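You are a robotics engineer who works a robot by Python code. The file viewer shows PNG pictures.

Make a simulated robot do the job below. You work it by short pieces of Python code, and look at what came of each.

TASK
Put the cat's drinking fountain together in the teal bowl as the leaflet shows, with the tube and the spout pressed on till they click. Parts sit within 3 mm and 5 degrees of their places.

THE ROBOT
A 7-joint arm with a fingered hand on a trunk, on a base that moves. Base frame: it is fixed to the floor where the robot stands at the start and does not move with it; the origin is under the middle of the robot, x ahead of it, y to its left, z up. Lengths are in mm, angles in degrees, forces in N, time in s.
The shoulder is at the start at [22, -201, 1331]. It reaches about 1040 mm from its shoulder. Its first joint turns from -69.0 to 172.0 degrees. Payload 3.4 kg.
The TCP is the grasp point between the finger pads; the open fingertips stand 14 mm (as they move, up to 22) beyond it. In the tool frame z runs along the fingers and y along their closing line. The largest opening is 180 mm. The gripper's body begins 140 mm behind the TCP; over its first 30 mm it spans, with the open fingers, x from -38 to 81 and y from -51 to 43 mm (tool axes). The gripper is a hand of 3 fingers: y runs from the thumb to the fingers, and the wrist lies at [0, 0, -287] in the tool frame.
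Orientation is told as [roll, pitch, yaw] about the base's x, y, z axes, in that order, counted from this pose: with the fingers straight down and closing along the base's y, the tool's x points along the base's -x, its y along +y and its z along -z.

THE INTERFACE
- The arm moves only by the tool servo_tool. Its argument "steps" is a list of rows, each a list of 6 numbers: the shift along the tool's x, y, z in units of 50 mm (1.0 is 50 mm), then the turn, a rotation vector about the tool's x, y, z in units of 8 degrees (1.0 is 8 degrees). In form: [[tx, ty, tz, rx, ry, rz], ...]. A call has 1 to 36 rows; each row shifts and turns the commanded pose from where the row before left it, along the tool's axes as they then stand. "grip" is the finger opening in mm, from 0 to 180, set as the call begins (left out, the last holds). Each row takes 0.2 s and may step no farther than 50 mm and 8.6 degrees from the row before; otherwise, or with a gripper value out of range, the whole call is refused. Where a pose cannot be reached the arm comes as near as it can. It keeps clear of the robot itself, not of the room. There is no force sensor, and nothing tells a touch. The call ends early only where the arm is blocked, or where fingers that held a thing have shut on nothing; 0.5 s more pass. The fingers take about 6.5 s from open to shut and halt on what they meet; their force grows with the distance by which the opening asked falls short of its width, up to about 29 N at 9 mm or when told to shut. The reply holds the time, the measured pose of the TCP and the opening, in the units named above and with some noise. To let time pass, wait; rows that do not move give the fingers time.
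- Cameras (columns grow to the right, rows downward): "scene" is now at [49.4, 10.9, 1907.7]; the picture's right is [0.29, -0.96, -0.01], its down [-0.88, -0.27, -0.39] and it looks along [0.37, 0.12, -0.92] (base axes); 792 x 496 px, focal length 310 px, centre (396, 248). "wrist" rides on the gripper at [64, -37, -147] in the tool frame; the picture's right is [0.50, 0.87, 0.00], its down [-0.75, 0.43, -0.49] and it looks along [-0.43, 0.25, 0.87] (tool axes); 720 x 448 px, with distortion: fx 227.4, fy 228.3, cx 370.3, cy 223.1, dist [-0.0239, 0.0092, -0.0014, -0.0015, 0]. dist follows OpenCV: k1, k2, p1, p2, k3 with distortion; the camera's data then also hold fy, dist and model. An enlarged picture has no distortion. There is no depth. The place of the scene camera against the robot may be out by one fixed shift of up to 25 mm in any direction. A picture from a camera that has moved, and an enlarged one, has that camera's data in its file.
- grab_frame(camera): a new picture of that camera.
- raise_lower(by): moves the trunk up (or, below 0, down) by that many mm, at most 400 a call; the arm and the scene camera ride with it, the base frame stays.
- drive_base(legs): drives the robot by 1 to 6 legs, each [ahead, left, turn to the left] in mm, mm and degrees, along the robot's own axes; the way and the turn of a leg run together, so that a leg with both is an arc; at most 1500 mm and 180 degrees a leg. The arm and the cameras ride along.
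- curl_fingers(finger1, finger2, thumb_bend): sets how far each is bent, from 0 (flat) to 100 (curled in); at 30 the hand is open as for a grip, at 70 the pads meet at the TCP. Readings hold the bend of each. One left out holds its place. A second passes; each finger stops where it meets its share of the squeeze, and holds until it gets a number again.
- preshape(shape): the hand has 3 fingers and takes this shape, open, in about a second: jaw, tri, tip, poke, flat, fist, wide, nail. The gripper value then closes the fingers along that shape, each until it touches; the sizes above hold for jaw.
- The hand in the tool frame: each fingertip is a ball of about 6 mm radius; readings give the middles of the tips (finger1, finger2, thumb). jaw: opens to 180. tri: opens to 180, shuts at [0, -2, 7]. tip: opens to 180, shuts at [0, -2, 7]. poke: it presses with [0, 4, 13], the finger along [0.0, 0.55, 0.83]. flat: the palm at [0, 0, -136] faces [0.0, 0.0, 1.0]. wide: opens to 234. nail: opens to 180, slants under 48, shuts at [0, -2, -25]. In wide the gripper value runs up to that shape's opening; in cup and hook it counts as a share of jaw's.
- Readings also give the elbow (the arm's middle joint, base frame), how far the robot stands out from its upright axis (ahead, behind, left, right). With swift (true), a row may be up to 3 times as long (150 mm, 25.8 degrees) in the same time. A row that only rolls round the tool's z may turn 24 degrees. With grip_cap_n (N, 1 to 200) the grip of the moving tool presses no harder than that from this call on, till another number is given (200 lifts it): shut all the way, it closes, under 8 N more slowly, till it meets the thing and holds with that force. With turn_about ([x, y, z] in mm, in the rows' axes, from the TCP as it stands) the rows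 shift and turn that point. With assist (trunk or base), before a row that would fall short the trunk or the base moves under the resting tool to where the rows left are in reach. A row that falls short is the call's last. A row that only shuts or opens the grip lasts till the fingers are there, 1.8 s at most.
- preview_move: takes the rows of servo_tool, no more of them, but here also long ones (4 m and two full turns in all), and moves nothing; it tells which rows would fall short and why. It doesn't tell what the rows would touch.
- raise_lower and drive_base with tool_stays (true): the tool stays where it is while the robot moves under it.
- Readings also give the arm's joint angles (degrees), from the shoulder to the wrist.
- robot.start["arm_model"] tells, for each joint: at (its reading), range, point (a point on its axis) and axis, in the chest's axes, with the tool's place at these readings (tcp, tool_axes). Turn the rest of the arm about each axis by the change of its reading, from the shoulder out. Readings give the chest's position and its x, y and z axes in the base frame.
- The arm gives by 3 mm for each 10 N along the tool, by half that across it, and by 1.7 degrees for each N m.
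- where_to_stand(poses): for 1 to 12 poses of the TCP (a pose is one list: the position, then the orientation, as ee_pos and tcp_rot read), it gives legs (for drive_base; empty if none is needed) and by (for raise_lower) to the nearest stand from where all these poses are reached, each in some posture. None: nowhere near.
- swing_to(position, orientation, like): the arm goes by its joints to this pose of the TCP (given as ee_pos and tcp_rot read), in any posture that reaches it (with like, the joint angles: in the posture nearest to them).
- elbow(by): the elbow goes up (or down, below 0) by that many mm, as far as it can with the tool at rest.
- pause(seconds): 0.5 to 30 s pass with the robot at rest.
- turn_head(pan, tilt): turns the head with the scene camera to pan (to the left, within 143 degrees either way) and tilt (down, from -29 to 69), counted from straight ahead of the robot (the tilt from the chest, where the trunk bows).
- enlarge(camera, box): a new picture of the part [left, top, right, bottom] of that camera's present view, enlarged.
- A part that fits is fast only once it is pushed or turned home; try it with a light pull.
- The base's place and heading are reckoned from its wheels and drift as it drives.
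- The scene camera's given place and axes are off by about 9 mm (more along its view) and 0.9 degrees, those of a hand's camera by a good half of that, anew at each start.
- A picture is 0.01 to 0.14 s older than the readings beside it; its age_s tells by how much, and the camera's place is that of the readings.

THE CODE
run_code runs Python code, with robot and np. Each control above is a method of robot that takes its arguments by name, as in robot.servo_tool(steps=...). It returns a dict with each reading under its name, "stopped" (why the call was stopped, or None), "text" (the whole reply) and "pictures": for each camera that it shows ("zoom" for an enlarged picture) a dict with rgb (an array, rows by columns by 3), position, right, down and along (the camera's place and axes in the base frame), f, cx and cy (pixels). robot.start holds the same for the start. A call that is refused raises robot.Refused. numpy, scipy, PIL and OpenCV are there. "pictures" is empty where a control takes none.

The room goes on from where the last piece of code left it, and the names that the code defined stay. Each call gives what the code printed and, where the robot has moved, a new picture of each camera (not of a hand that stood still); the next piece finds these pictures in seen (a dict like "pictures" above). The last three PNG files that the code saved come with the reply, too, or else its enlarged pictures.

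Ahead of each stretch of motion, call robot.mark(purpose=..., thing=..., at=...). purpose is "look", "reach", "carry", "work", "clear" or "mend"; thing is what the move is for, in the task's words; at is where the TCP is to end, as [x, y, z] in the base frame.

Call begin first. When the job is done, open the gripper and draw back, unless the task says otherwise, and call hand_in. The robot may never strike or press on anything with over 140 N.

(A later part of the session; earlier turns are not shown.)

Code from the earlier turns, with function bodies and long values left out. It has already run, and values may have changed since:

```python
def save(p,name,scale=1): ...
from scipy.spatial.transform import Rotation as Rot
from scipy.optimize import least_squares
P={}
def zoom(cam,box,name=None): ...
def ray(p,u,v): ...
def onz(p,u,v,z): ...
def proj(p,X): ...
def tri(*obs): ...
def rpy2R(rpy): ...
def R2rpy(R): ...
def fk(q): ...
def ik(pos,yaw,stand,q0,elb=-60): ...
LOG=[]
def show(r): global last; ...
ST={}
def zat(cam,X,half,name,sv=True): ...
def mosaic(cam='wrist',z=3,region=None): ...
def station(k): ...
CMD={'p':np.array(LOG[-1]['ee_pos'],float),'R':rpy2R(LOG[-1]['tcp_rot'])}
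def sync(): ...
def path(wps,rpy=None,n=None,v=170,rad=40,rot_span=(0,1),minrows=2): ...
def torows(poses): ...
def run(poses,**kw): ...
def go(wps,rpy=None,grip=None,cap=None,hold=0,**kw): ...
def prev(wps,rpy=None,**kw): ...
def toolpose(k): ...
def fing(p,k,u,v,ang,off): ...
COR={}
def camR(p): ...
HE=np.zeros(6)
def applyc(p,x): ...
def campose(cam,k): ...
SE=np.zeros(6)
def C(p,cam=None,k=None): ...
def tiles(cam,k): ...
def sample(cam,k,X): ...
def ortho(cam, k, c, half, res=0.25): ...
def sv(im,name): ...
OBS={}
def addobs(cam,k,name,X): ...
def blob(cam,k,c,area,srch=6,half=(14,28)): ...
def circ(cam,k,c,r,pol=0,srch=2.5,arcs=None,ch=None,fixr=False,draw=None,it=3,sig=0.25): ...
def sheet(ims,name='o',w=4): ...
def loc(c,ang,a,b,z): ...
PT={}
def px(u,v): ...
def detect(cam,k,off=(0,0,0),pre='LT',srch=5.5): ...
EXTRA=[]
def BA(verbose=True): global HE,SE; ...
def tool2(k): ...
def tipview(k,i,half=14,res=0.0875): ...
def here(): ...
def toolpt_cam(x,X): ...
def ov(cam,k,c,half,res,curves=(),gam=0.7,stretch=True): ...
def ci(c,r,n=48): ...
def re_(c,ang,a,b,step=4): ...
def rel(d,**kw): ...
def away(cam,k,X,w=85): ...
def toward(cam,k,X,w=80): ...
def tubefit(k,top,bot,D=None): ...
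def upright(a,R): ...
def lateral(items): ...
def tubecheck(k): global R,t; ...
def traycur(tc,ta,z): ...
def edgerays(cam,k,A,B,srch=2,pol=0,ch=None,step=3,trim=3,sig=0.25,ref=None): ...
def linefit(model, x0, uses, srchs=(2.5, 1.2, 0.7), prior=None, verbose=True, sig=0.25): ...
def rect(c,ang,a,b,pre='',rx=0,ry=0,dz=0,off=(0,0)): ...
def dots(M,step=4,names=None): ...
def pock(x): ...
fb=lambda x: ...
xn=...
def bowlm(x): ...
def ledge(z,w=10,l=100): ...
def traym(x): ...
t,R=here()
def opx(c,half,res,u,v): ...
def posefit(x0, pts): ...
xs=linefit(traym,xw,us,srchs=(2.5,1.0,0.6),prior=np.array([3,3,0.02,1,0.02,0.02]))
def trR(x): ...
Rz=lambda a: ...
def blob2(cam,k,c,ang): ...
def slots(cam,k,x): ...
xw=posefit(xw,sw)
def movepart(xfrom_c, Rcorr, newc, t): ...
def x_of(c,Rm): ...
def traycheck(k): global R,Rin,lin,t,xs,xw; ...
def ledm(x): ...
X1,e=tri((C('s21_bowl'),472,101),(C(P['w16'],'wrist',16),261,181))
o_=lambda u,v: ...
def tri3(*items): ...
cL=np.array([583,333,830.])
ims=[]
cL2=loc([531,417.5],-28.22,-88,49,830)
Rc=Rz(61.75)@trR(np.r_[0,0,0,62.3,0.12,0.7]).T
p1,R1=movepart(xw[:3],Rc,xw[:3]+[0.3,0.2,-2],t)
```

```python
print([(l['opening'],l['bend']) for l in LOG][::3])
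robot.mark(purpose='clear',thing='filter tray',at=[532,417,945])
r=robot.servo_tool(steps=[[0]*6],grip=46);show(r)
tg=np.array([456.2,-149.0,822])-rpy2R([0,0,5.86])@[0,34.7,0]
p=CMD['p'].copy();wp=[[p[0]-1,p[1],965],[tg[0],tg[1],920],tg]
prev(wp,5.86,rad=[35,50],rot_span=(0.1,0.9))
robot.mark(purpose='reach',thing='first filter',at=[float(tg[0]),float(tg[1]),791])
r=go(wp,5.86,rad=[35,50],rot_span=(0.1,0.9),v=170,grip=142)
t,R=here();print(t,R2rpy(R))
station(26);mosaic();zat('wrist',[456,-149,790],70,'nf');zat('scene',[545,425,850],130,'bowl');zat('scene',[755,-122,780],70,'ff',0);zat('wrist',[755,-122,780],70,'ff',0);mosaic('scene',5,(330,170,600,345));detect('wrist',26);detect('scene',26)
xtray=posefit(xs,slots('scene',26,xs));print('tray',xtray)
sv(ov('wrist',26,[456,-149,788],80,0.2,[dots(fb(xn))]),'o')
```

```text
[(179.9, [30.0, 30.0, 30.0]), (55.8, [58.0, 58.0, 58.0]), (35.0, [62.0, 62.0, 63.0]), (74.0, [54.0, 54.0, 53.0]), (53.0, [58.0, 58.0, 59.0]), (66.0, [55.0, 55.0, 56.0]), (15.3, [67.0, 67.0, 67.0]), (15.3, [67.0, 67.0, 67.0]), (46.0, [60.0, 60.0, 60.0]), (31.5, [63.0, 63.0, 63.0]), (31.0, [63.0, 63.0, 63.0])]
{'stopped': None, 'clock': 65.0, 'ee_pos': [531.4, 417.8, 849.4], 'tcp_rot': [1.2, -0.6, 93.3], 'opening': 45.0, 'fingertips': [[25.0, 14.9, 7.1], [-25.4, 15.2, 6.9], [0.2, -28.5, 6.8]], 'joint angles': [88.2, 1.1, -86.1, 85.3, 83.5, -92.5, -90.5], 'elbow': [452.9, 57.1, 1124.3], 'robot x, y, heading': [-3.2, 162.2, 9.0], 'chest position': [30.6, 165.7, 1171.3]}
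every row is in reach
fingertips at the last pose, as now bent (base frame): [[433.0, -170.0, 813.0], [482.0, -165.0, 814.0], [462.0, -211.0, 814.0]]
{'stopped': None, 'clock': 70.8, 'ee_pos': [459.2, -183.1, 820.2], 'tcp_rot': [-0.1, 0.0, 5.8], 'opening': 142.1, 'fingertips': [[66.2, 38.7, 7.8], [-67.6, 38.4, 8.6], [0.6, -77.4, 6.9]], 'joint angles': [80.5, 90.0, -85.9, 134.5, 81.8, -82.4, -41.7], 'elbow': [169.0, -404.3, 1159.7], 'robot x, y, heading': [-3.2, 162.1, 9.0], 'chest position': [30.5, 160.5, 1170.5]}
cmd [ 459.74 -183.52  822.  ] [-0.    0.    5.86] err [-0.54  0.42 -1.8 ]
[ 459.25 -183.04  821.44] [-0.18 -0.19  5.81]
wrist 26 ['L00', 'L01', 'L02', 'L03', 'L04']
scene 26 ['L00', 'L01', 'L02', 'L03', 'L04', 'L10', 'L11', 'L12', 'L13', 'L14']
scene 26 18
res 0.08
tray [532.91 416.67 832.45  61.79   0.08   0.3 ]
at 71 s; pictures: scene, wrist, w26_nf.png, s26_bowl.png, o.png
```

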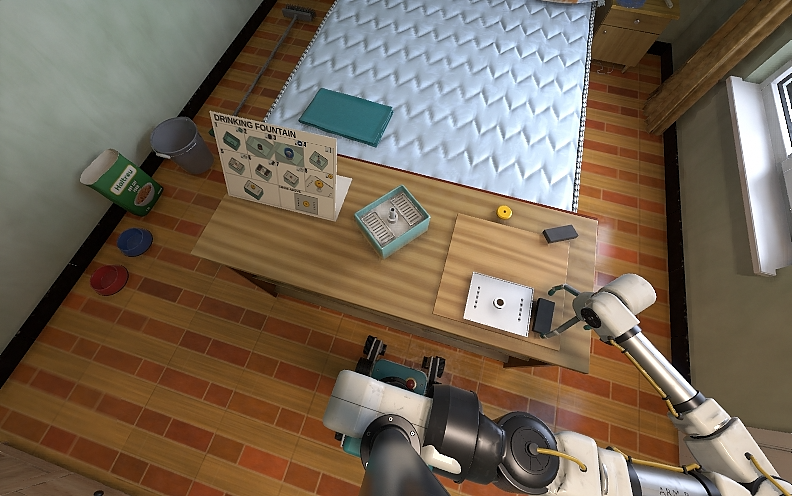

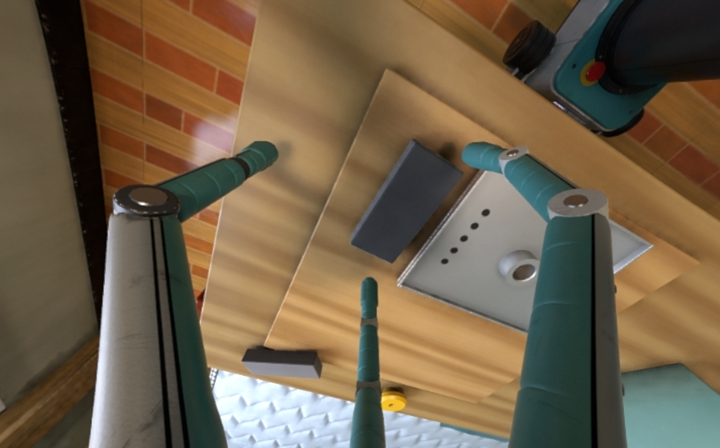

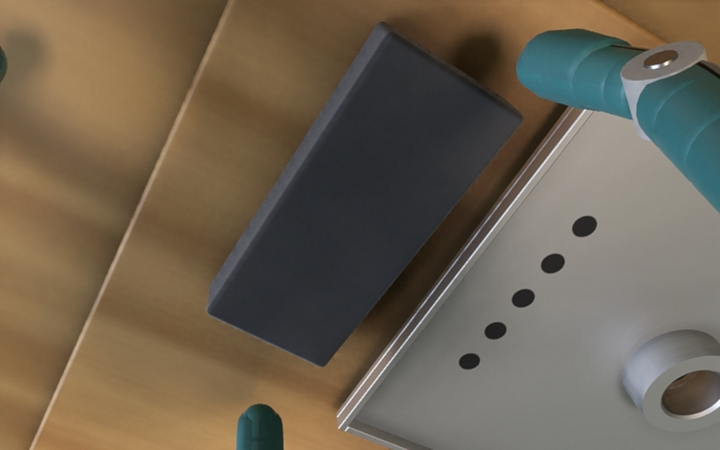

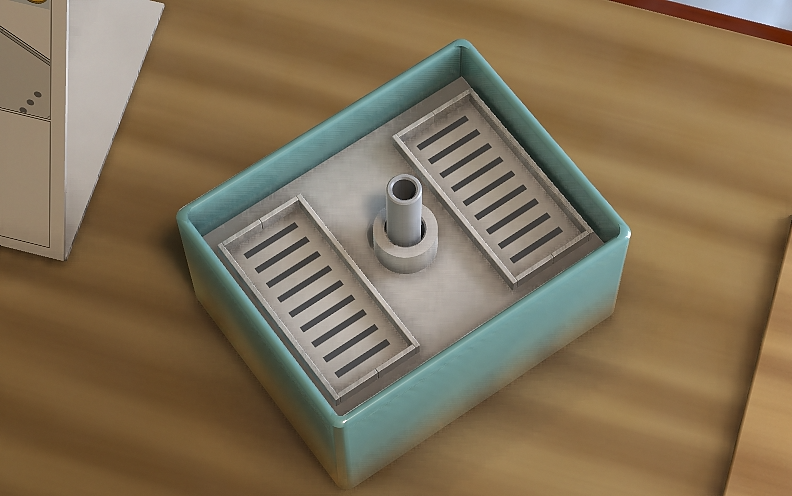

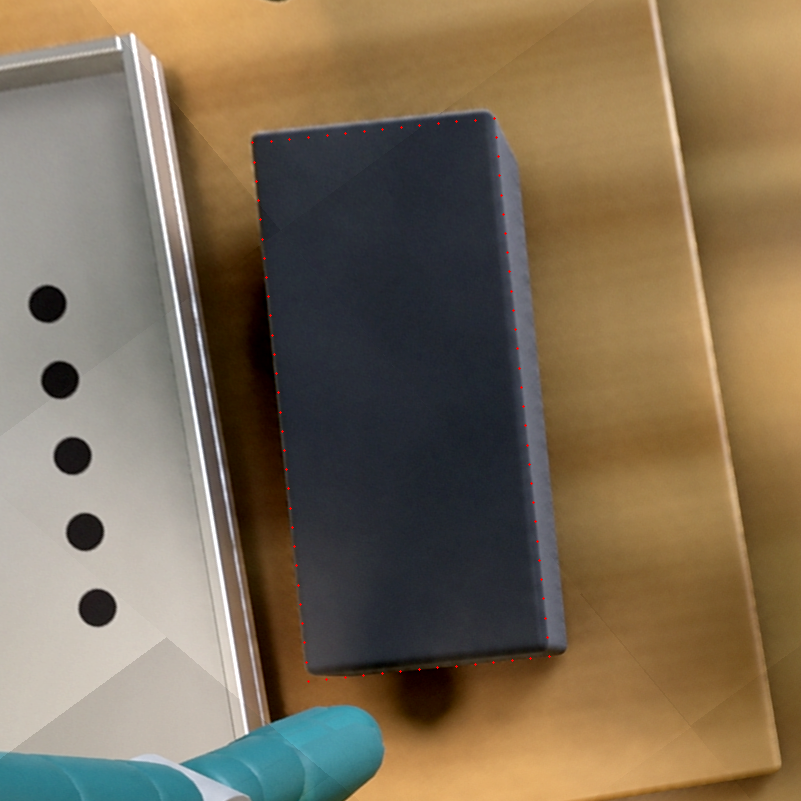

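```python
import inspect
def BA(verbose=True):
    global HE,SE
    names=[nm for nm in sorted({o[2] for o in OBS}) if sum(o[2]==nm for o in OBS)>=2]
    views=sorted({o[:2] for o in OBS if o[2] in names})
    obs=[(views.index(o[:2]),names.index(o[2]),v) for o,v in OBS.items() if o[2] in names]
    X0=[]
    for j,nm in enumerate(names):
        A=np.zeros((3,3));b=np.zeros(3)
        for vi,ni,v in obs:
            if ni==j:
                o,R=campose(*views[vi]);d=R.T@np.r_[v,1];d/=np.linalg.norm(d);M=np.eye(3)-np.outer(d,d);A+=M;b+=M@o
        X0.append(PT[nm] if nm in PT else np.linalg.solve(A,b))
    vi=np.array([o[0] for o in obs]);ni=np.array([o[1] for o in obs]);uv=np.array([o[2] for o in obs])
    sg=np.array([0.0003 if names[j][0].isupper() else 0.0006 for j in ni])
    base=[(np.array(ST[k][c]['position']),camR(ST[k][c])) for c,k in views];bp=np.array([b[0] for b in base]);bR=np.array([b[1] for b in base]);isw=np.array([v[0]=='wrist' for v in views]);nv=len(views)
    def poses(x):
        y=np.where(isw[:,None],x[:6],x[6:12])+x[12:12+6*nv].reshape(-1,6)
        return bp+np.einsum('nji,nj->ni',bR,y[:,:3]),Rot.from_rotvec(np.radians(y[:,3:])).as_matrix().transpose(0,2,1)@bR
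    def rep(x):
        Pp,RR=poses(x);X=x[12+6*nv:].reshape(-1,3)
        c=np.einsum('nij,nj->ni',RR[vi],X[ni]-Pp[vi]);return (c[:,:2]/c[:,2:]-uv)/sg[:,None]
    def f(x):
        e=rep(x);e=e/(1+(e**2).sum(1,keepdims=True)/4)**0.25;X=x[12+6*nv:].reshape(-1,3)
        res=[e.ravel(),x[:6]/[3,3,4,.35,.35,.35],x[6:12]/[18,18,20,.7,.7,.7],(x[12:12+6*nv].reshape(-1,6)/[.7,.7,.7,.07,.07,.07]).ravel(),(X-X0).ravel()/100]
        for pre in 'LT':
            z=np.array([X[j,2] for j,nm in enumerate(names) if nm[0]==pre]);res.append((z-z.mean())/0.1)
        for g in EXTRA: res.append(g(x[:6]))
        return np.concatenate(res)
    s=least_squares(f,np.r_[HE,SE,np.zeros(6*nv),np.ravel(X0)],x_scale='jac',max_nfev=30)
    HE,SE=s.x[:6],s.x[6:12];sd=np.sqrt(np.diag(np.linalg.inv(s.jac.T@s.jac)))
    COR.clear()
    for v,p,Rm in zip(views,*poses(s.x)):COR[v]=(p,Rm)
    for j,nm in enumerate(names):PT[nm]=s.x[12+6*nv+3*j:][:3]
    e=np.linalg.norm(rep(s.x),axis=1)
    print('HE',HE,sd[:6]);print('SE',SE,sd[6:12]);print('rms',np.sqrt((e**2).mean()),[(views[vi[i]],names[ni[i]],round(e[i],1).item()) for i in np.argsort(-e)[:4]])
    if verbose:
        for i,v in enumerate(views):print(v,s.x[12+6*i:18+6*i],(vi==i).sum())
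    print({nm:PT[nm].round(1).tolist() for nm in names if not nm[0].isupper() or nm[1:] in('00','04','10','14')})
zat('wrist',[757.6,81,778],30,'spout',0)
for cam,k in [('wrist',21),('wrist',22),('wrist',26),('wrist',14),('scene',26),('scene',21),('scene',25),('scene',24),('scene',9),('scene',16)]:
    c=circ(cam,k,PT['spout'],23.0,pol=0,srch=1.8 if cam=='wrist' else 1.2);print('spout top',cam,k,c)
    if c[2]>0.85 and abs(c[1]-22.95)<0.25:addobs(cam,k,'spout',c[0])
BA()
FL,FW,FH=108.4,48.5,15.5   # between the middles of the rounded edges
def film(x):
    kw=dict(rx=x[4],ry=x[5]);return {**rect(x[:3],x[3],FL,FW,'t',**kw),**rect(x[:3],x[3],FL,FW,'u',dz=-x[6],**kw)}
fe=lambda cam,k,es:[(cam,k,e,1,[1,0,-0.7]) for e in es]
x1=linefit(film,[456.8,-149,788,5.86,0,0,16],fe('wrist',1,['ta+','ta-','tb-','tb+'])+fe('wrist',2,['ta+','ta-','tb-'])+fe('scene',13,['ta+','tb-','ua-'])+fe('wrist',26,['ta+','tb+','ub-']),prior=np.array([5,5,5,5,.01,.01,5]));print(x1)
t,R=tool2(26);t=t+campose('wrist',26)[0]-applyc(ST[26]['wrist'],HE)[0];print(t,R.T@(x1[:3]-t))
```

```text
spout top wrist 21 (array([758.23,  80.68, 785.04]), 23.0, 0.97)
spout top wrist 22 (array([758.02,  80.66, 785.04]), 23.02, 0.89)
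spout top wrist 26 (array([757.73,  81.12, 785.04]), 22.41, 0.25)
spout top wrist 14 (array([759.81,  79.86, 785.04]), 23.14, 0.75)
spout top scene 26 (array([757.83,  80.92, 785.04]), 22.97, 0.95)
spout top scene 21 (array([757.91,  80.91, 785.04]), 22.97, 0.96)
spout top scene 25 (array([757.8 ,  80.88, 785.04]), 22.97, 0.58)
spout top scene 24 (array([757.79,  80.53, 785.04]), 23.19, 0.35)
spout top scene 9 (array([757.72,  80.87, 785.04]), 22.97, 0.93)
spout top scene 16 (array([756.91,  81.29, 785.04]), 23.12, 0.32)
HE [ 0.79 -0.39 -0.12 -0.28 -0.16 -0.28] [0.47 0.58 2.24 0.07 0.07 0.09]
SE [-11.63  11.13 -22.64  -0.79   0.45  -0.15] [1.69 1.99 2.22 0.1  0.1  0.09]
rms 0.34009295160636777 [(('wrist', 1), 'T08', 2.2), (('scene', 2), 'T03', 1.3), (('scene', 2), 'lhub', 1.2), (('scene', 2), 'T04', 1.2)]
('scene', 1) [-0.04 -0.04 -0.    0.01 -0.01  0.  ] 15
('scene', 2) [-0.04 -0.03  0.02 -0.    0.01  0.01] 24
('scene', 6) [ 0.02  0.   -0.06  0.    0.   -0.  ] 7
('scene', 9) [ 0.01  0.01 -0.03 -0.    0.   -0.01] 6
('scene', 13) [-0.01  0.    0.01 -0.    0.    0.  ] 19
('scene', 16) [ 0.    0.01 -0.01 -0.    0.   -0.  ] 5
('scene', 21) [ 0.03  0.02  0.06 -0.01 -0.   -0.  ] 13
('scene', 23) [-0.    0.01 -0.01 -0.   -0.   -0.  ] 5
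('scene', 26) [ 0.02  0.03 -0.   -0.   -0.   -0.  ] 11
('wrist', 1) [-0.61  0.14 -0.39 -0.03 -0.03  0.04] 21
('wrist', 2) [ 0.24  0.12 -0.06 -0.03  0.04 -0.04] 22
('wrist', 3) [ 0.09  0.12  0.49 -0.03 -0.01  0.05] 16
('wrist', 4) [-0.38  0.4  -0.04 -0.   -0.05 -0.01] 6
('wrist', 6) [ 0.22 -0.76 -0.26  0.04  0.01 -0.  ] 2
('wrist', 9) [ 0.11  0.01  0.   -0.    0.    0.  ] 1
('wrist', 13) [-0.22  0.17  0.2  -0.01 -0.06 -0.04] 8
('wrist', 21) [ 0.01  0.4  -0.09  0.03  0.06  0.02] 7
('wrist', 22) [ 0.16  0.14  0.02 -0.01  0.01 -0.  ] 1
('wrist', 26) [ 0.33 -0.78  0.13  0.03  0.01 -0.02] 5
{'L00': [414.2, -83.6, 780.9], 'L04': [477.3, -73.2, 780.9], 'L10': [391.5, 54.4, 781.0], 'L14': [454.5, 64.8, 780.9], 'T04': [638.6, -36.7, 774.2], 'T14': [619.1, 81.7, 774.3], 'lhub': [434.5, -9.9, 794.7], 'ring': [285.8, 399.7, 786.5], 'ring2': [530.1, 416.9, 800.4], 'seat': [531.1, 417.0, 775.9], 'spout': [758.2, 80.8, 785.1], 'thub': [626.9, 22.2, 793.0], 'tube': [641.3, 181.7, 863.7]}
[('w1', 'ta+', -0.05, 1.0), ('w1', 'ta-', 0.05, 1.0), ('w1', 'tb-', -0.1, 1.0), ('w1', 'tb+', 0.1, 1.0), ('w2', 'ta+', -0.0, 1.0), ('w2', 'ta-', 0.05, 1.0), ('w2', 'tb-', -0.0, 1.0), ('s13', 'ta+', 0.1, 1.0), ('s13', 'tb-', 0.05, 1.0), ('s13', 'ua-', -0.05, 1.0), ('w26', 'ta+', -0.15, 1.0), ('w26', 'tb+', -0.05, 0.9), ('w26', 'ub-', -0.05, 1.0)]
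[ 456.47 -149.44  788.26    5.86   -0.     -0.     16.77]
[ 458.56 -183.13  820.95] [-1.22 33.84 32.58]
at 71 s; pictures: 599_zoom.png
```

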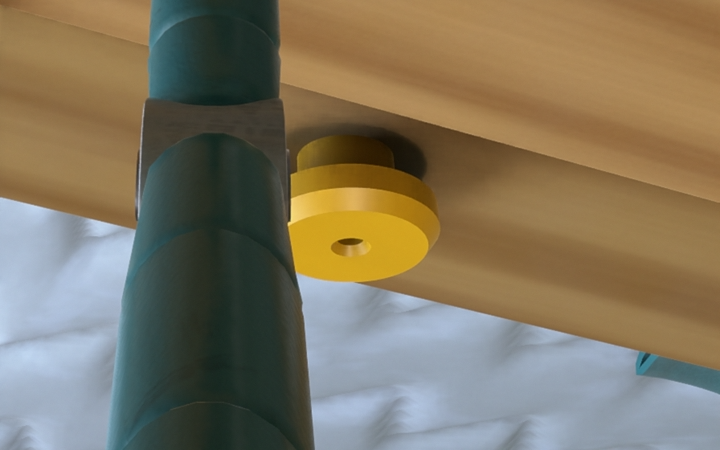

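```python
p=CMD['p'].copy()
r=go([p+[0.7,-0.8,-29.0]],n=5)
r=robot.servo_tool(steps=[[0]*6],grip=115,grip_cap_n=12);show(r);print(r['bend'])
t,R=here();print(t,R2rpy(R))
station(27);zat('wrist',[456,-149,790],75,'nf');zat('scene',[456,-160,800],80,'nf');mosaic(region=(250,60,600,360));detect('wrist',27)
x2=linefit(film,x1,fe('wrist',27,['ta+','tb+','ub-']),prior=np.array([5,5,1,5,.01,.01,.01]));print(x2,R.T@(x2[:3]-t))
```

```text
{'stopped': None, 'clock': 72.2, 'ee_pos': [459.6, -184.3, 791.1], 'tcp_rot': [-0.1, 0.0, 5.8], 'opening': 142.1, 'fingertips': [[66.2, 38.7, 7.8], [-67.6, 38.4, 8.6], [0.6, -77.4, 6.9]], 'joint angles': [77.3, 89.1, -88.0, 133.3, 78.2, -78.7, -41.4], 'elbow': [171.5, -403.0, 1157.6], 'robot x, y, heading': [-3.2, 162.2, 9.0], 'chest position': [30.6, 160.5, 1170.5]}
cmd [ 460.44 -184.32  793.  ] [-0.    0.    5.86] err [-0.84  0.02 -1.9 ]
{'stopped': None, 'clock': 74.3, 'ee_pos': [459.5, -184.6, 791.0], 'tcp_rot': [-0.1, -0.1, 5.8], 'opening': 116.5, 'fingertips': [[58.3, 35.1, 7.4], [-59.5, 35.3, 6.6], [0.2, -63.5, 6.5]], 'joint angles': [77.3, 89.1, -88.0, 133.4, 78.1, -78.7, -41.3], 'elbow': [171.5, -403.0, 1157.6], 'robot x, y, heading': [-3.2, 162.2, 9.0], 'chest position': [30.6, 160.5, 1170.5]}
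[43.0, 43.0, 45.0]
[ 459.84 -185.08  792.39] [-0.19 -0.25  5.87]
wrist 27 ['L00', 'L01', 'L02', 'L03', 'L04']
[('w27', 'ta+', 0.04, 0.6), ('w27', 'tb+', 0.01, 1.0), ('w27', 'ub-', -0.0, 1.0)]
[ 456.58 -150.67  790.19    5.88    0.     -0.     16.77] [-0.27 34.57  2.09]
at 74 s; pictures: scene, wrist, w27_nf.png, s27_nf.png
```

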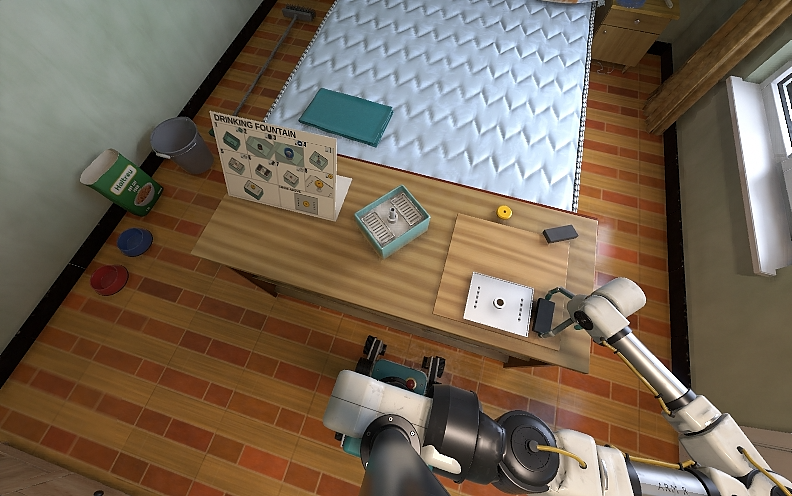

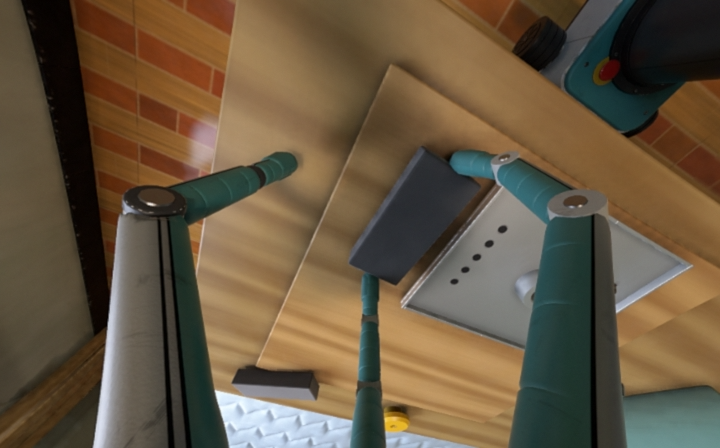

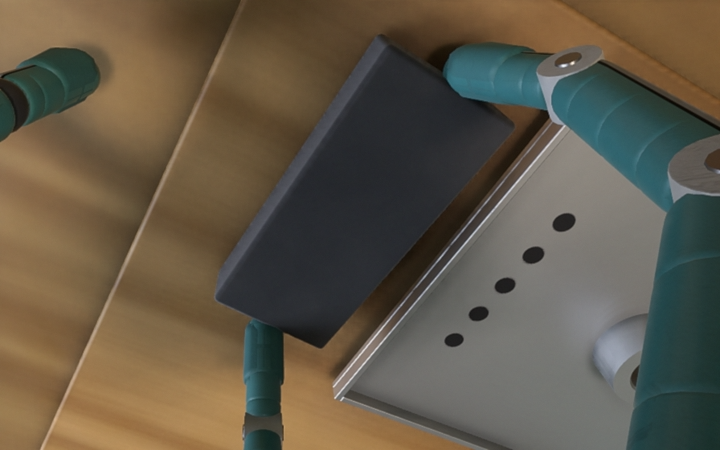

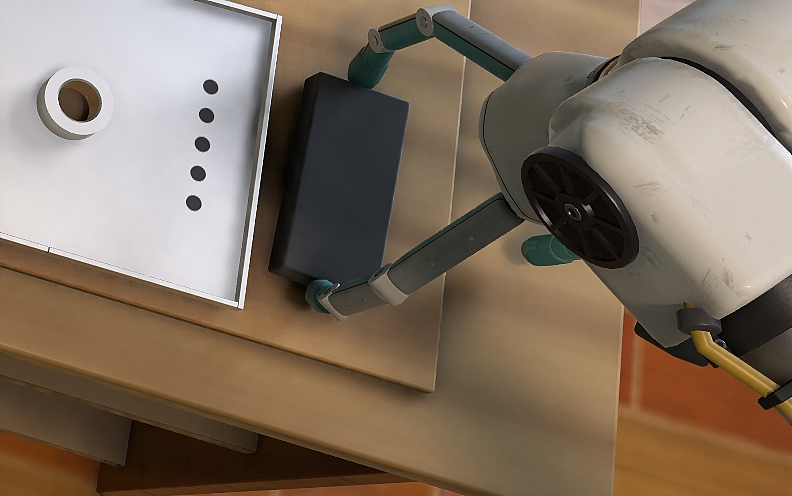

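```python
pk1=loc([530.5,417.0],-28.2,59.9,0,850);tg=pk1-rpy2R([0,0,61.85])@[-0.3,34.6,0];print(pk1,tg)
robot.mark(purpose='carry',thing='first filter',at=[float(tg[0]),float(tg[1]),853])
p=CMD['p'].copy()
r=go([p+[0,0,25]],n=4)
t,R=here();print(t,R2rpy(R))
station(28);zat('wrist',t+R@[0,34,5],75,'nf');zat('scene',[456,-160,820],80,'nf')
x2=linefit(film,[*(t+R@[-0.3,34.6,2.1]),5.86,0,0,16.8],fe('wrist',28,['ta+','tb+','ub-']),prior=np.array([5,5,1,5,3,.01,.01]));print(x2,R.T@(x2[:3]-t))
```

```text
[583.29 388.69 850.  ] [613.66 372.11 850.  ]
{'stopped': None, 'clock': 75.7, 'ee_pos': [458.6, -185.4, 815.7], 'tcp_rot': [-0.1, -0.1, 5.8], 'opening': 116.5, 'fingertips': [[58.0, 32.2, 6.6], [-58.0, 31.5, 6.8], [0.2, -63.5, 6.5]], 'joint angles': [79.0, 90.0, -85.3, 134.4, 81.2, -81.8, -41.7], 'elbow': [168.6, -404.8, 1160.9], 'robot x, y, heading': [-3.2, 162.2, 9.0], 'chest position': [30.6, 160.5, 1170.5]}
cmd [ 460.44 -184.32  818.  ] [-0.    0.    5.86] err [-1.84 -1.08 -2.3 ]
[ 457.84 -184.76  816.52] [-0.24 -0.11  5.85]
[('w28', 'ta+', -0.01, 0.8), ('w28', 'tb+', -0.01, 0.8), ('w28', 'ub-', 0.01, 1.0)]
[ 454.83 -153.14  813.93    5.74    0.26    0.     16.8 ] [-0.22 31.77  2.46]
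at 76 s; pictures: scene, wrist, w28_nf.png, s28_nf.png
```

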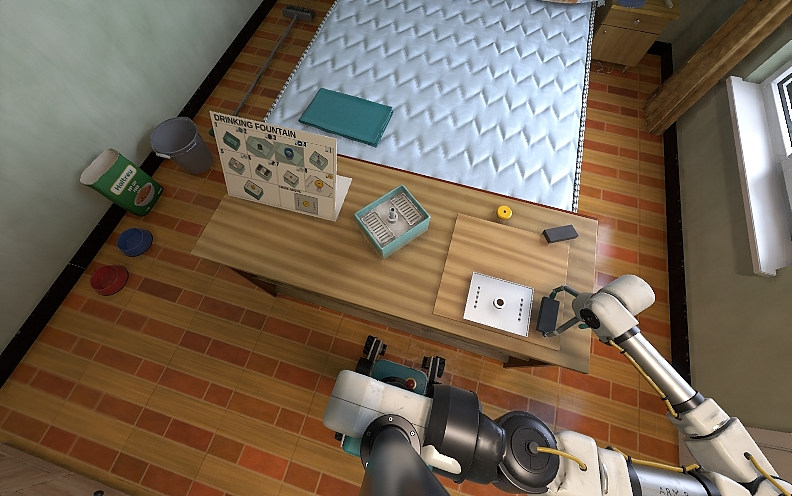

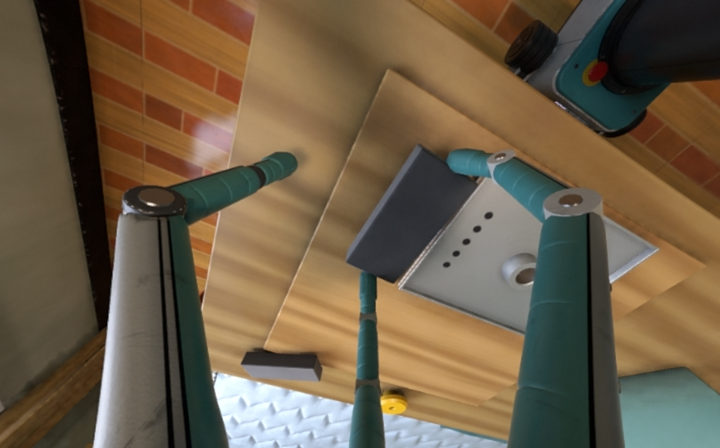

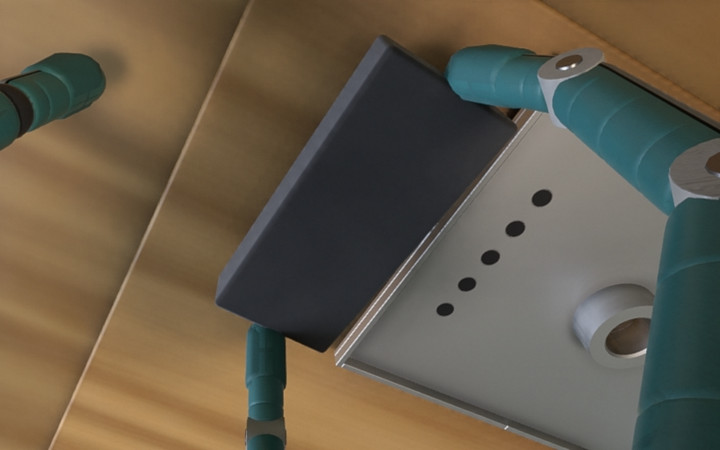

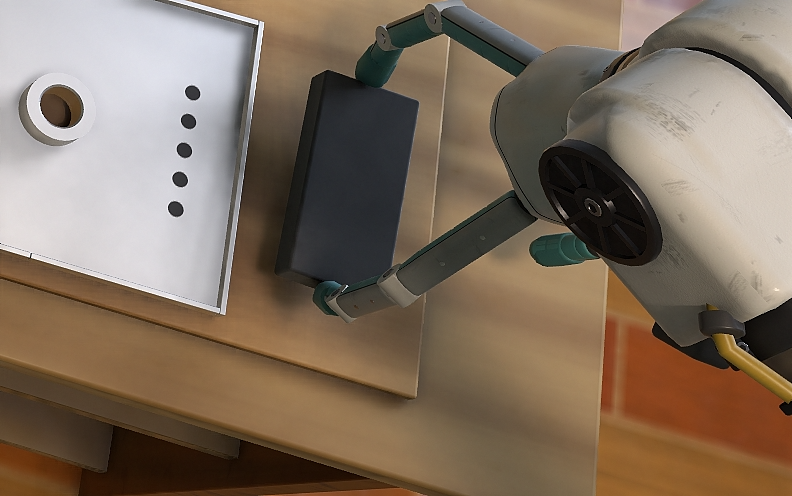

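```python
tg=loc([530.5,417.0],-28.2,59.9,0,888)-rpy2R([0,0,61.95])@[-0.2,31.8,0]
p=CMD['p'].copy();wp=[[p[0]+5,p[1]+30,885],[tg[0]-3,tg[1]-15,925],tg]
prev(wp,61.95,rad=[40,25],rot_span=(0.05,0.85))
r=go(wp,61.95,rad=[40,25],rot_span=(0.05,0.85),v=150)
t,R=here();print(t,R2rpy(R))
station(29);mosaic(region=(150,0,620,400));zat('wrist',t+R@[0,34,15],75,'nf');zat('scene',[565,410,860],120,'bowl');detect('scene',29)
x2=[*(t+R@[-0.2,31.8,2.4]),61.8,0,0,16.8]
sv(np.hstack([ov(cam,29,[575,393,870],100,0.25,[dots(film(x2)),dots(traym(np.array([530.5,417,832,61.8,0,0])),names=['p','q'])],gam=0.8) for cam in('wrist','scene')]),'o')
```

```text
every row is in reach
fingertips at the last pose, as now bent (base frame): [[556.0, 338.0, 879.0], [611.0, 440.0, 879.0], [668.0, 344.0, 879.0]]
{'stopped': None, 'clock': 81.0, 'ee_pos': [611.6, 374.3, 886.1], 'tcp_rot': [-0.2, 0.1, 61.9], 'opening': 116.1, 'fingertips': [[58.0, 32.7, 7.6], [-58.0, 31.5, 6.8], [0.2, -63.5, 6.5]], 'joint angles': [92.5, 3.7, -85.1, 76.7, 85.7, -94.1, -70.0], 'elbow': [457.9, 40.3, 1153.2], 'robot x, y, heading': [-3.2, 162.1, 9.0], 'chest position': [31.6, 164.8, 1171.1]}
cmd [611.26 373.56 888.  ] [ 0.    0.   61.95] err [ 0.34  0.74 -1.9 ]
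[612.64 374.43 886.35] [-0.31 -0.   61.69]
scene 29 []
at 81 s; pictures: scene, wrist, w29_nf.png, s29_bowl.png, o.png
```

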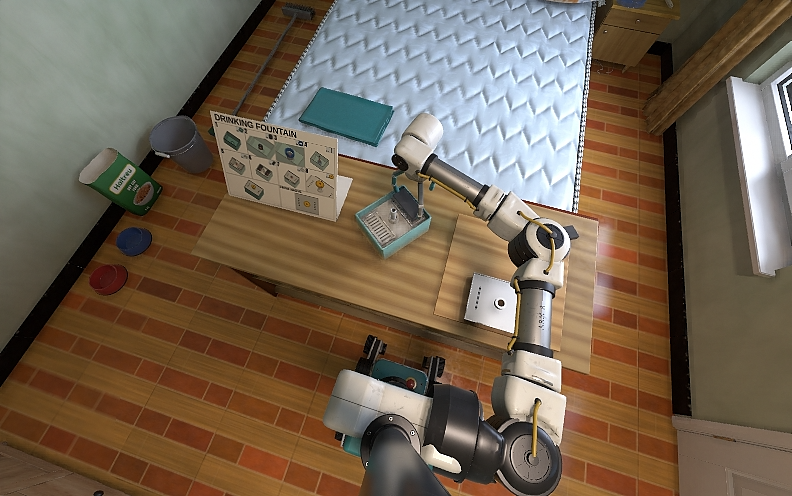

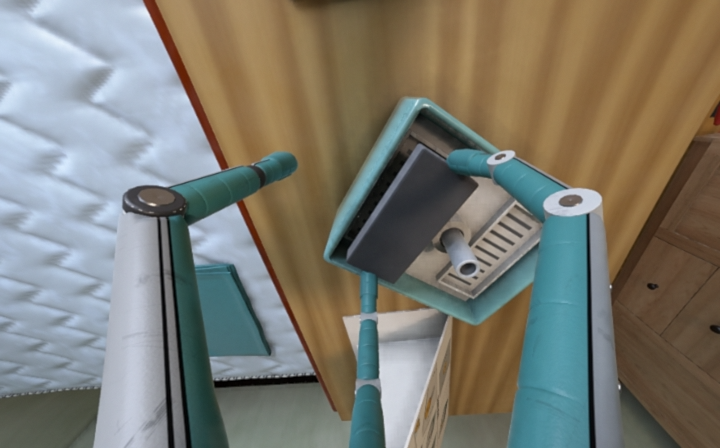

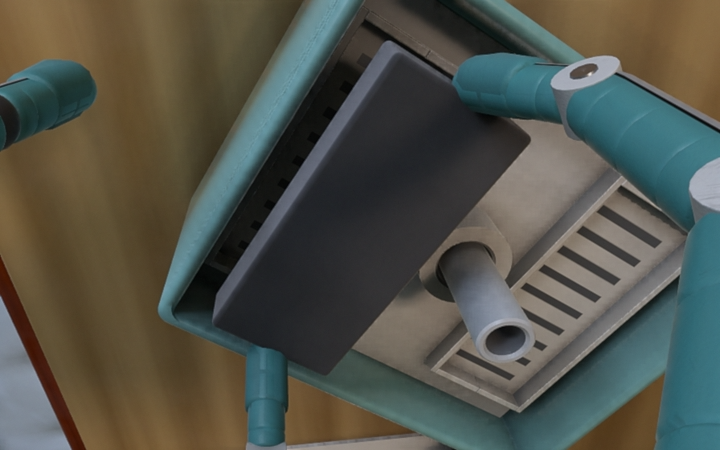

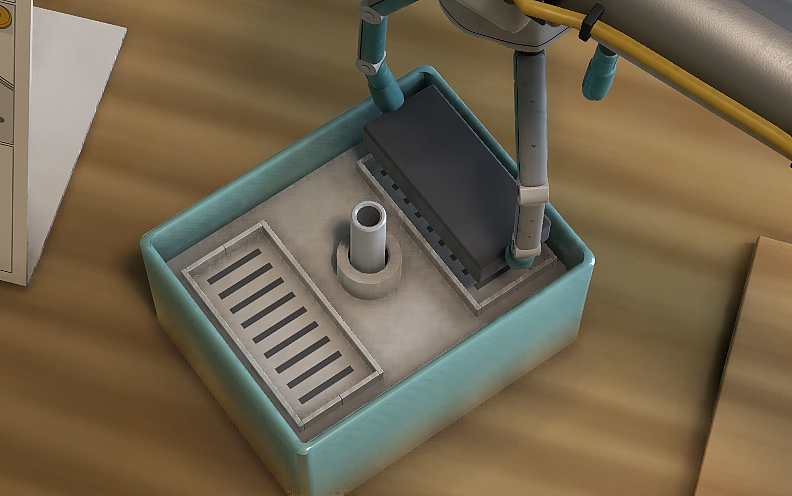

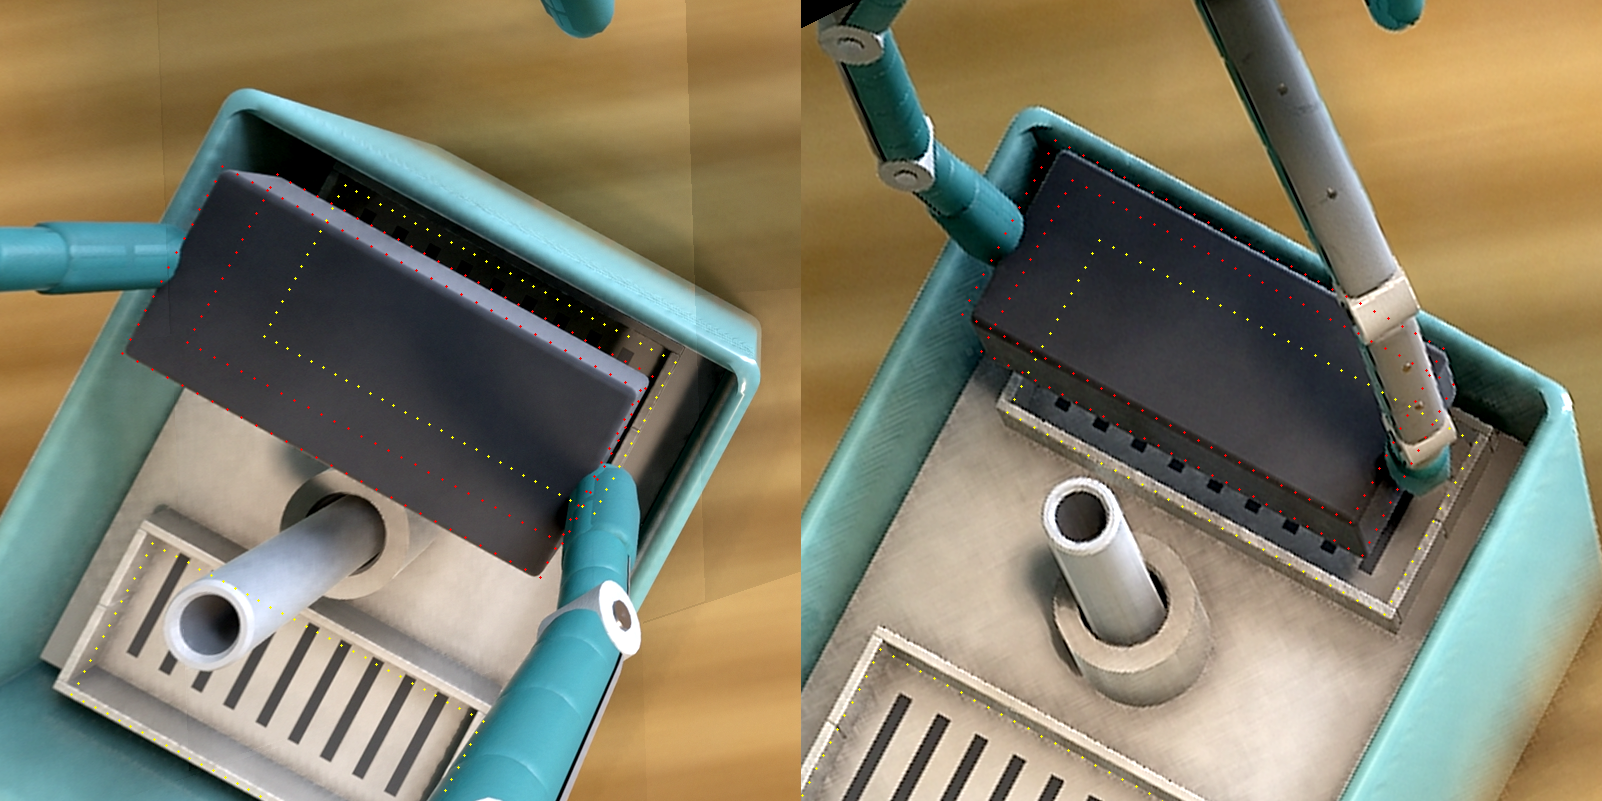

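```python
TR=np.array([530.4,417.0,832.0,61.85,0,0])
def register(cam,k,extra=(),useslots=True):
    COR.pop((cam,k),None)
    pts=(slots(cam,k,TR) if useslots else [])
    W=[TR[:3]+trR(TR)@p[3] for p in pts]+[np.array(e[1],float) for e in extra];Xs=[p[2] for p in pts]+[e[0] for e in extra]
    o,Rm=campose(cam,k);Dn=np.array([(X-o)/np.linalg.norm(X-o) for X in Xs]);W=np.array(W)
    def f(x):return np.r_[np.cross(Dn@Rot.from_rotvec(np.radians(x[3:])).as_matrix().T,W-o-x[:3]).ravel()/0.1,x[:3]/1.0,x[3:]/0.1]
    s=least_squares(f,np.zeros(6));COR[(cam,k)]=(o+s.x[:3],Rm@Rot.from_rotvec(np.radians(s.x[3:])).as_matrix().T);print('reg',cam,k,s.x,'max res',(np.abs(s.fun[:-6]).max()/10).round(2));return s.x
dw=register('wrist',29);ds=register('scene',29)
X=[530.4,417,897]
a=circ('scene',29,X,9.3,pol=0,srch=1.5,arcs=away('scene',29,X));a2=circ('wrist',29,X,9.3,pol=-1,ch=[-1,0,1.3],srch=1.5,arcs=away('wrist',29,X));print(a,a2,tri3(('scene',29,a[0]),('wrist',29,a2[0])))
x2=np.array([*(t+dw[:3]+R@[-0.2,31.8,2.4]),61.6,0,0,16.8])
uw=[('wrist',29,'ta+',1),('wrist',29,'tb+',1),('wrist',29,'ub-',-1),('wrist',29,'ta-',0)];us=[('scene',29,'ta+',1),('scene',29,'ub+',1),('scene',29,'ua-',1),('scene',29,'tb-',0)]
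xa=linefit(film,x2,uw,srchs=(1.5,0.8,0.6),prior=np.array([5,5,1,5,2,.01,.01]));print(xa)
xc=linefit(film,xa,uw+us,srchs=(2,1,0.6),prior=np.array([5,5,3,5,3,1,.01]));print(xc)
pk=TR[:3]+trR(TR)@[0,-59.9,0];print(pk,pk-xc[:3])
sv(np.hstack([ov(cam,29,[575,393,870],80,0.2,[dots(film(xc)),dots(traym(TR),names=['p','q'])],gam=0.6) for cam in('wrist','scene')]),'o')
```

```text
wrist 29 7
reg wrist 29 [-2.7  -1.24 -0.47 -0.05  0.08  0.12] max res 0.14
scene 29 9
reg scene 29 [-1.22 -0.55  0.84  0.03  0.1   0.04] max res 0.09
(array([530.08, 416.59, 897.  ]), 9.17, 1.0) (array([530.99, 416.7 , 897.  ]), 8.7, 1.0) [530.56 416.97 896.35]
[('w29', 'ta+', 0.03, 1.0), ('w29', 'tb+', 0.02, 1.0), ('w29', 'ub-', -0.02, 1.0), ('w29', 'ta-', -0.09, 0.9)]
[581.4  388.64 882.84  61.55   0.52   0.    16.8 ]
[('w29', 'ta+', -0.08, 0.9), ('w29', 'tb+', 0.08, 1.0), ('w29', 'ub-', -0.1, 1.0), ('w29', 'ta-', 0.16, 0.8), ('s29', 'ta+', 0.1, 0.8), ('s29', 'ub+', 0.15, 0.8), ('s29', 'ua-', 0.02, 0.7), ('s29', 'tb-', 0.01, 1.0)]
[581.37 388.93 882.53  61.65   0.51   0.21  16.8 ]
[583.21 388.74 832.  ] [  1.84  -0.19 -50.53]
at 81 s; pictures: o.png
```

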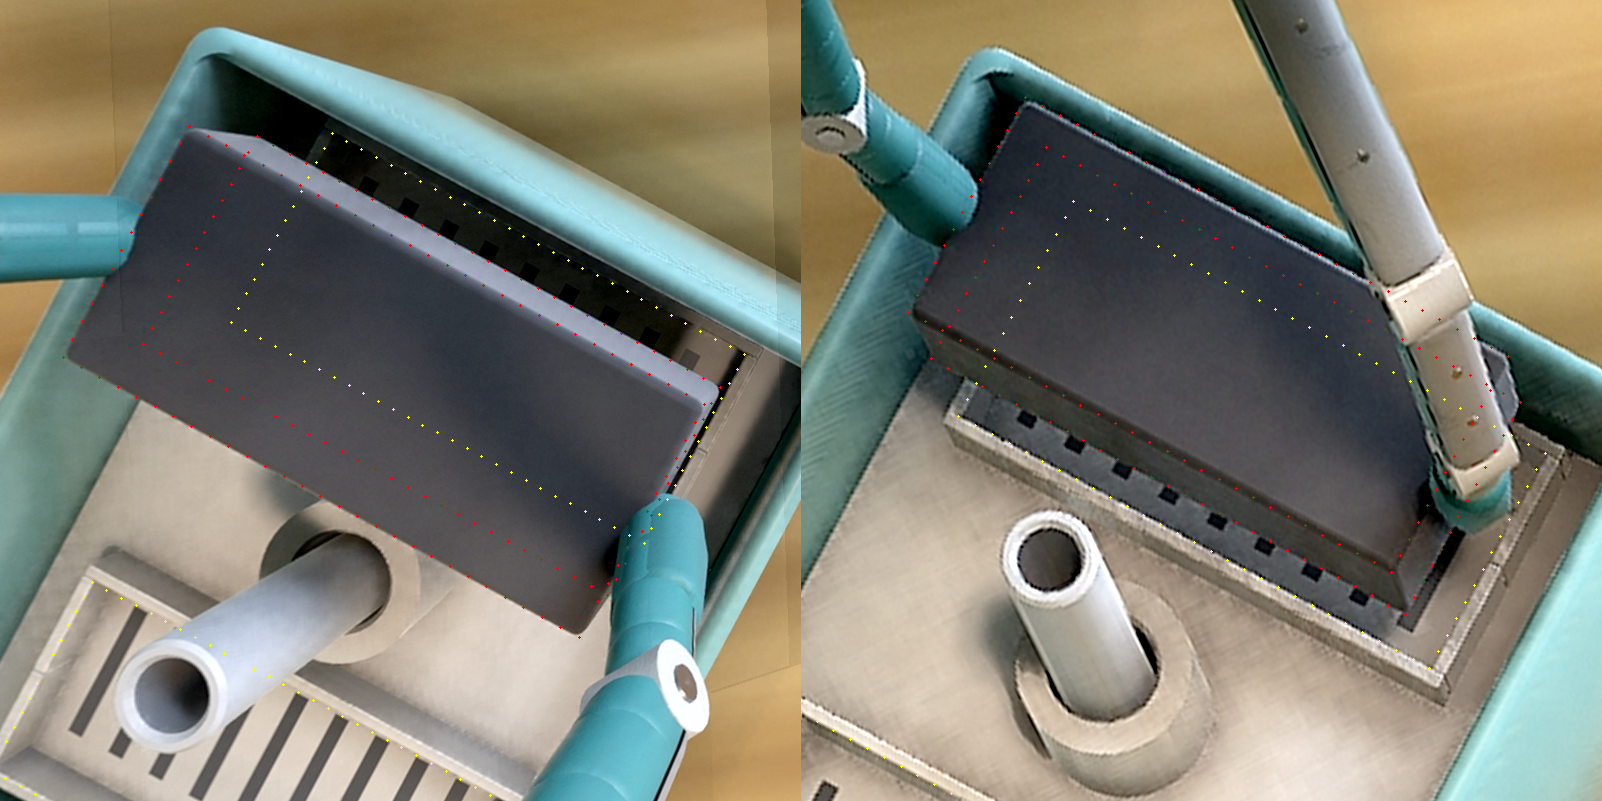

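```python
tt=t+dw[:3];fin=R.T@(xc[:3]-tt)
Rc=Rz(61.85)@trR(np.r_[0,0,0,61.62,0.4,0.1]).T
p1,R1=movepart(xc[:3],Rc,np.r_[pk[:2],xc[2]-21],tt)
r=go([p1],R2rpy(R1),n=5)
def filcheck(k,uw,us,pk,x0):
    global t,R,tt,xc,fin
    t,R=here();station(k);zat('wrist',t+R@[0,34,15],75,'nf');zat('wrist',[531,417,840],110,'tr',0);mosaic(region=(250,60,620,400));zat('scene',[545,420,850],120,'bowl')
    dw=register('wrist',k);register('scene',k);tt=t+dw[:3]
    x2=np.r_[tt+R@fin,x0]
    xc=linefit(film,x2,[('wrist',k)+u[2:] for u in uw]+[('scene',k)+u[2:] for u in us],srchs=(1.2,0.8,0.6),prior=np.array([5,5,1,5,3,1,.01]));print(xc,pk-xc[:3],R.T@(xc[:3]-tt))
    sv(np.hstack([ov(cam,k,[pk[0],pk[1],848],80,0.2,[dots(film(xc)),dots(traym(TR),names=['p','q'])],gam=0.6) for cam in('wrist','scene')]),'o')
filcheck(30,uw,us,pk,[61.85,0,0,16.8])
```

```text
{'stopped': None, 'clock': 82.6, 'ee_pos': [612.9, 375.0, 864.3], 'tcp_rot': [-0.6, -0.4, 62.3], 'opening': 116.4, 'fingertips': [[58.0, 32.7, 7.6], [-58.0, 31.5, 6.8], [0.2, -63.5, 6.5]], 'joint angles': [90.8, 3.8, -86.1, 76.9, 83.9, -92.3, -70.6], 'elbow': [457.1, 38.1, 1140.4], 'robot x, y, heading': [-3.2, 162.2, 9.0], 'chest position': [31.5, 164.8, 1171.0]}
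cmd [613.14 373.49 867.23] [-0.4  -0.1  62.18] err [-0.24  1.51 -2.93]
wrist 30 3
reg wrist 30 [-0.96  0.19  0.16  0.    0.04  0.02] max res 0.05
scene 30 9
reg scene 30 [-1.22 -0.52  0.8   0.03  0.1   0.02] max res 0.08
[('w30', 'ta+', -0.02, 0.8), ('w30', 'tb+', 0.02, 0.9), ('w30', 'ub-', -0.34, 0.4), ('w30', 'ta-', 0.03, 1.0), ('s30', 'ta+', 0.14, 0.5), ('s30', 'ub+', 0.05, 0.7), ('s30', 'ua-', -0.19, 0.3), ('s30', 'tb-', -0.0, 0.7)]
[584.62 386.21 863.66  61.85   1.36  -0.69  16.8 ] [ -1.4    2.54 -31.66] [ 0.66 31.81  2.21]
at 83 s; pictures: scene, wrist, w30_nf.png, s30_bowl.png, o.png
```

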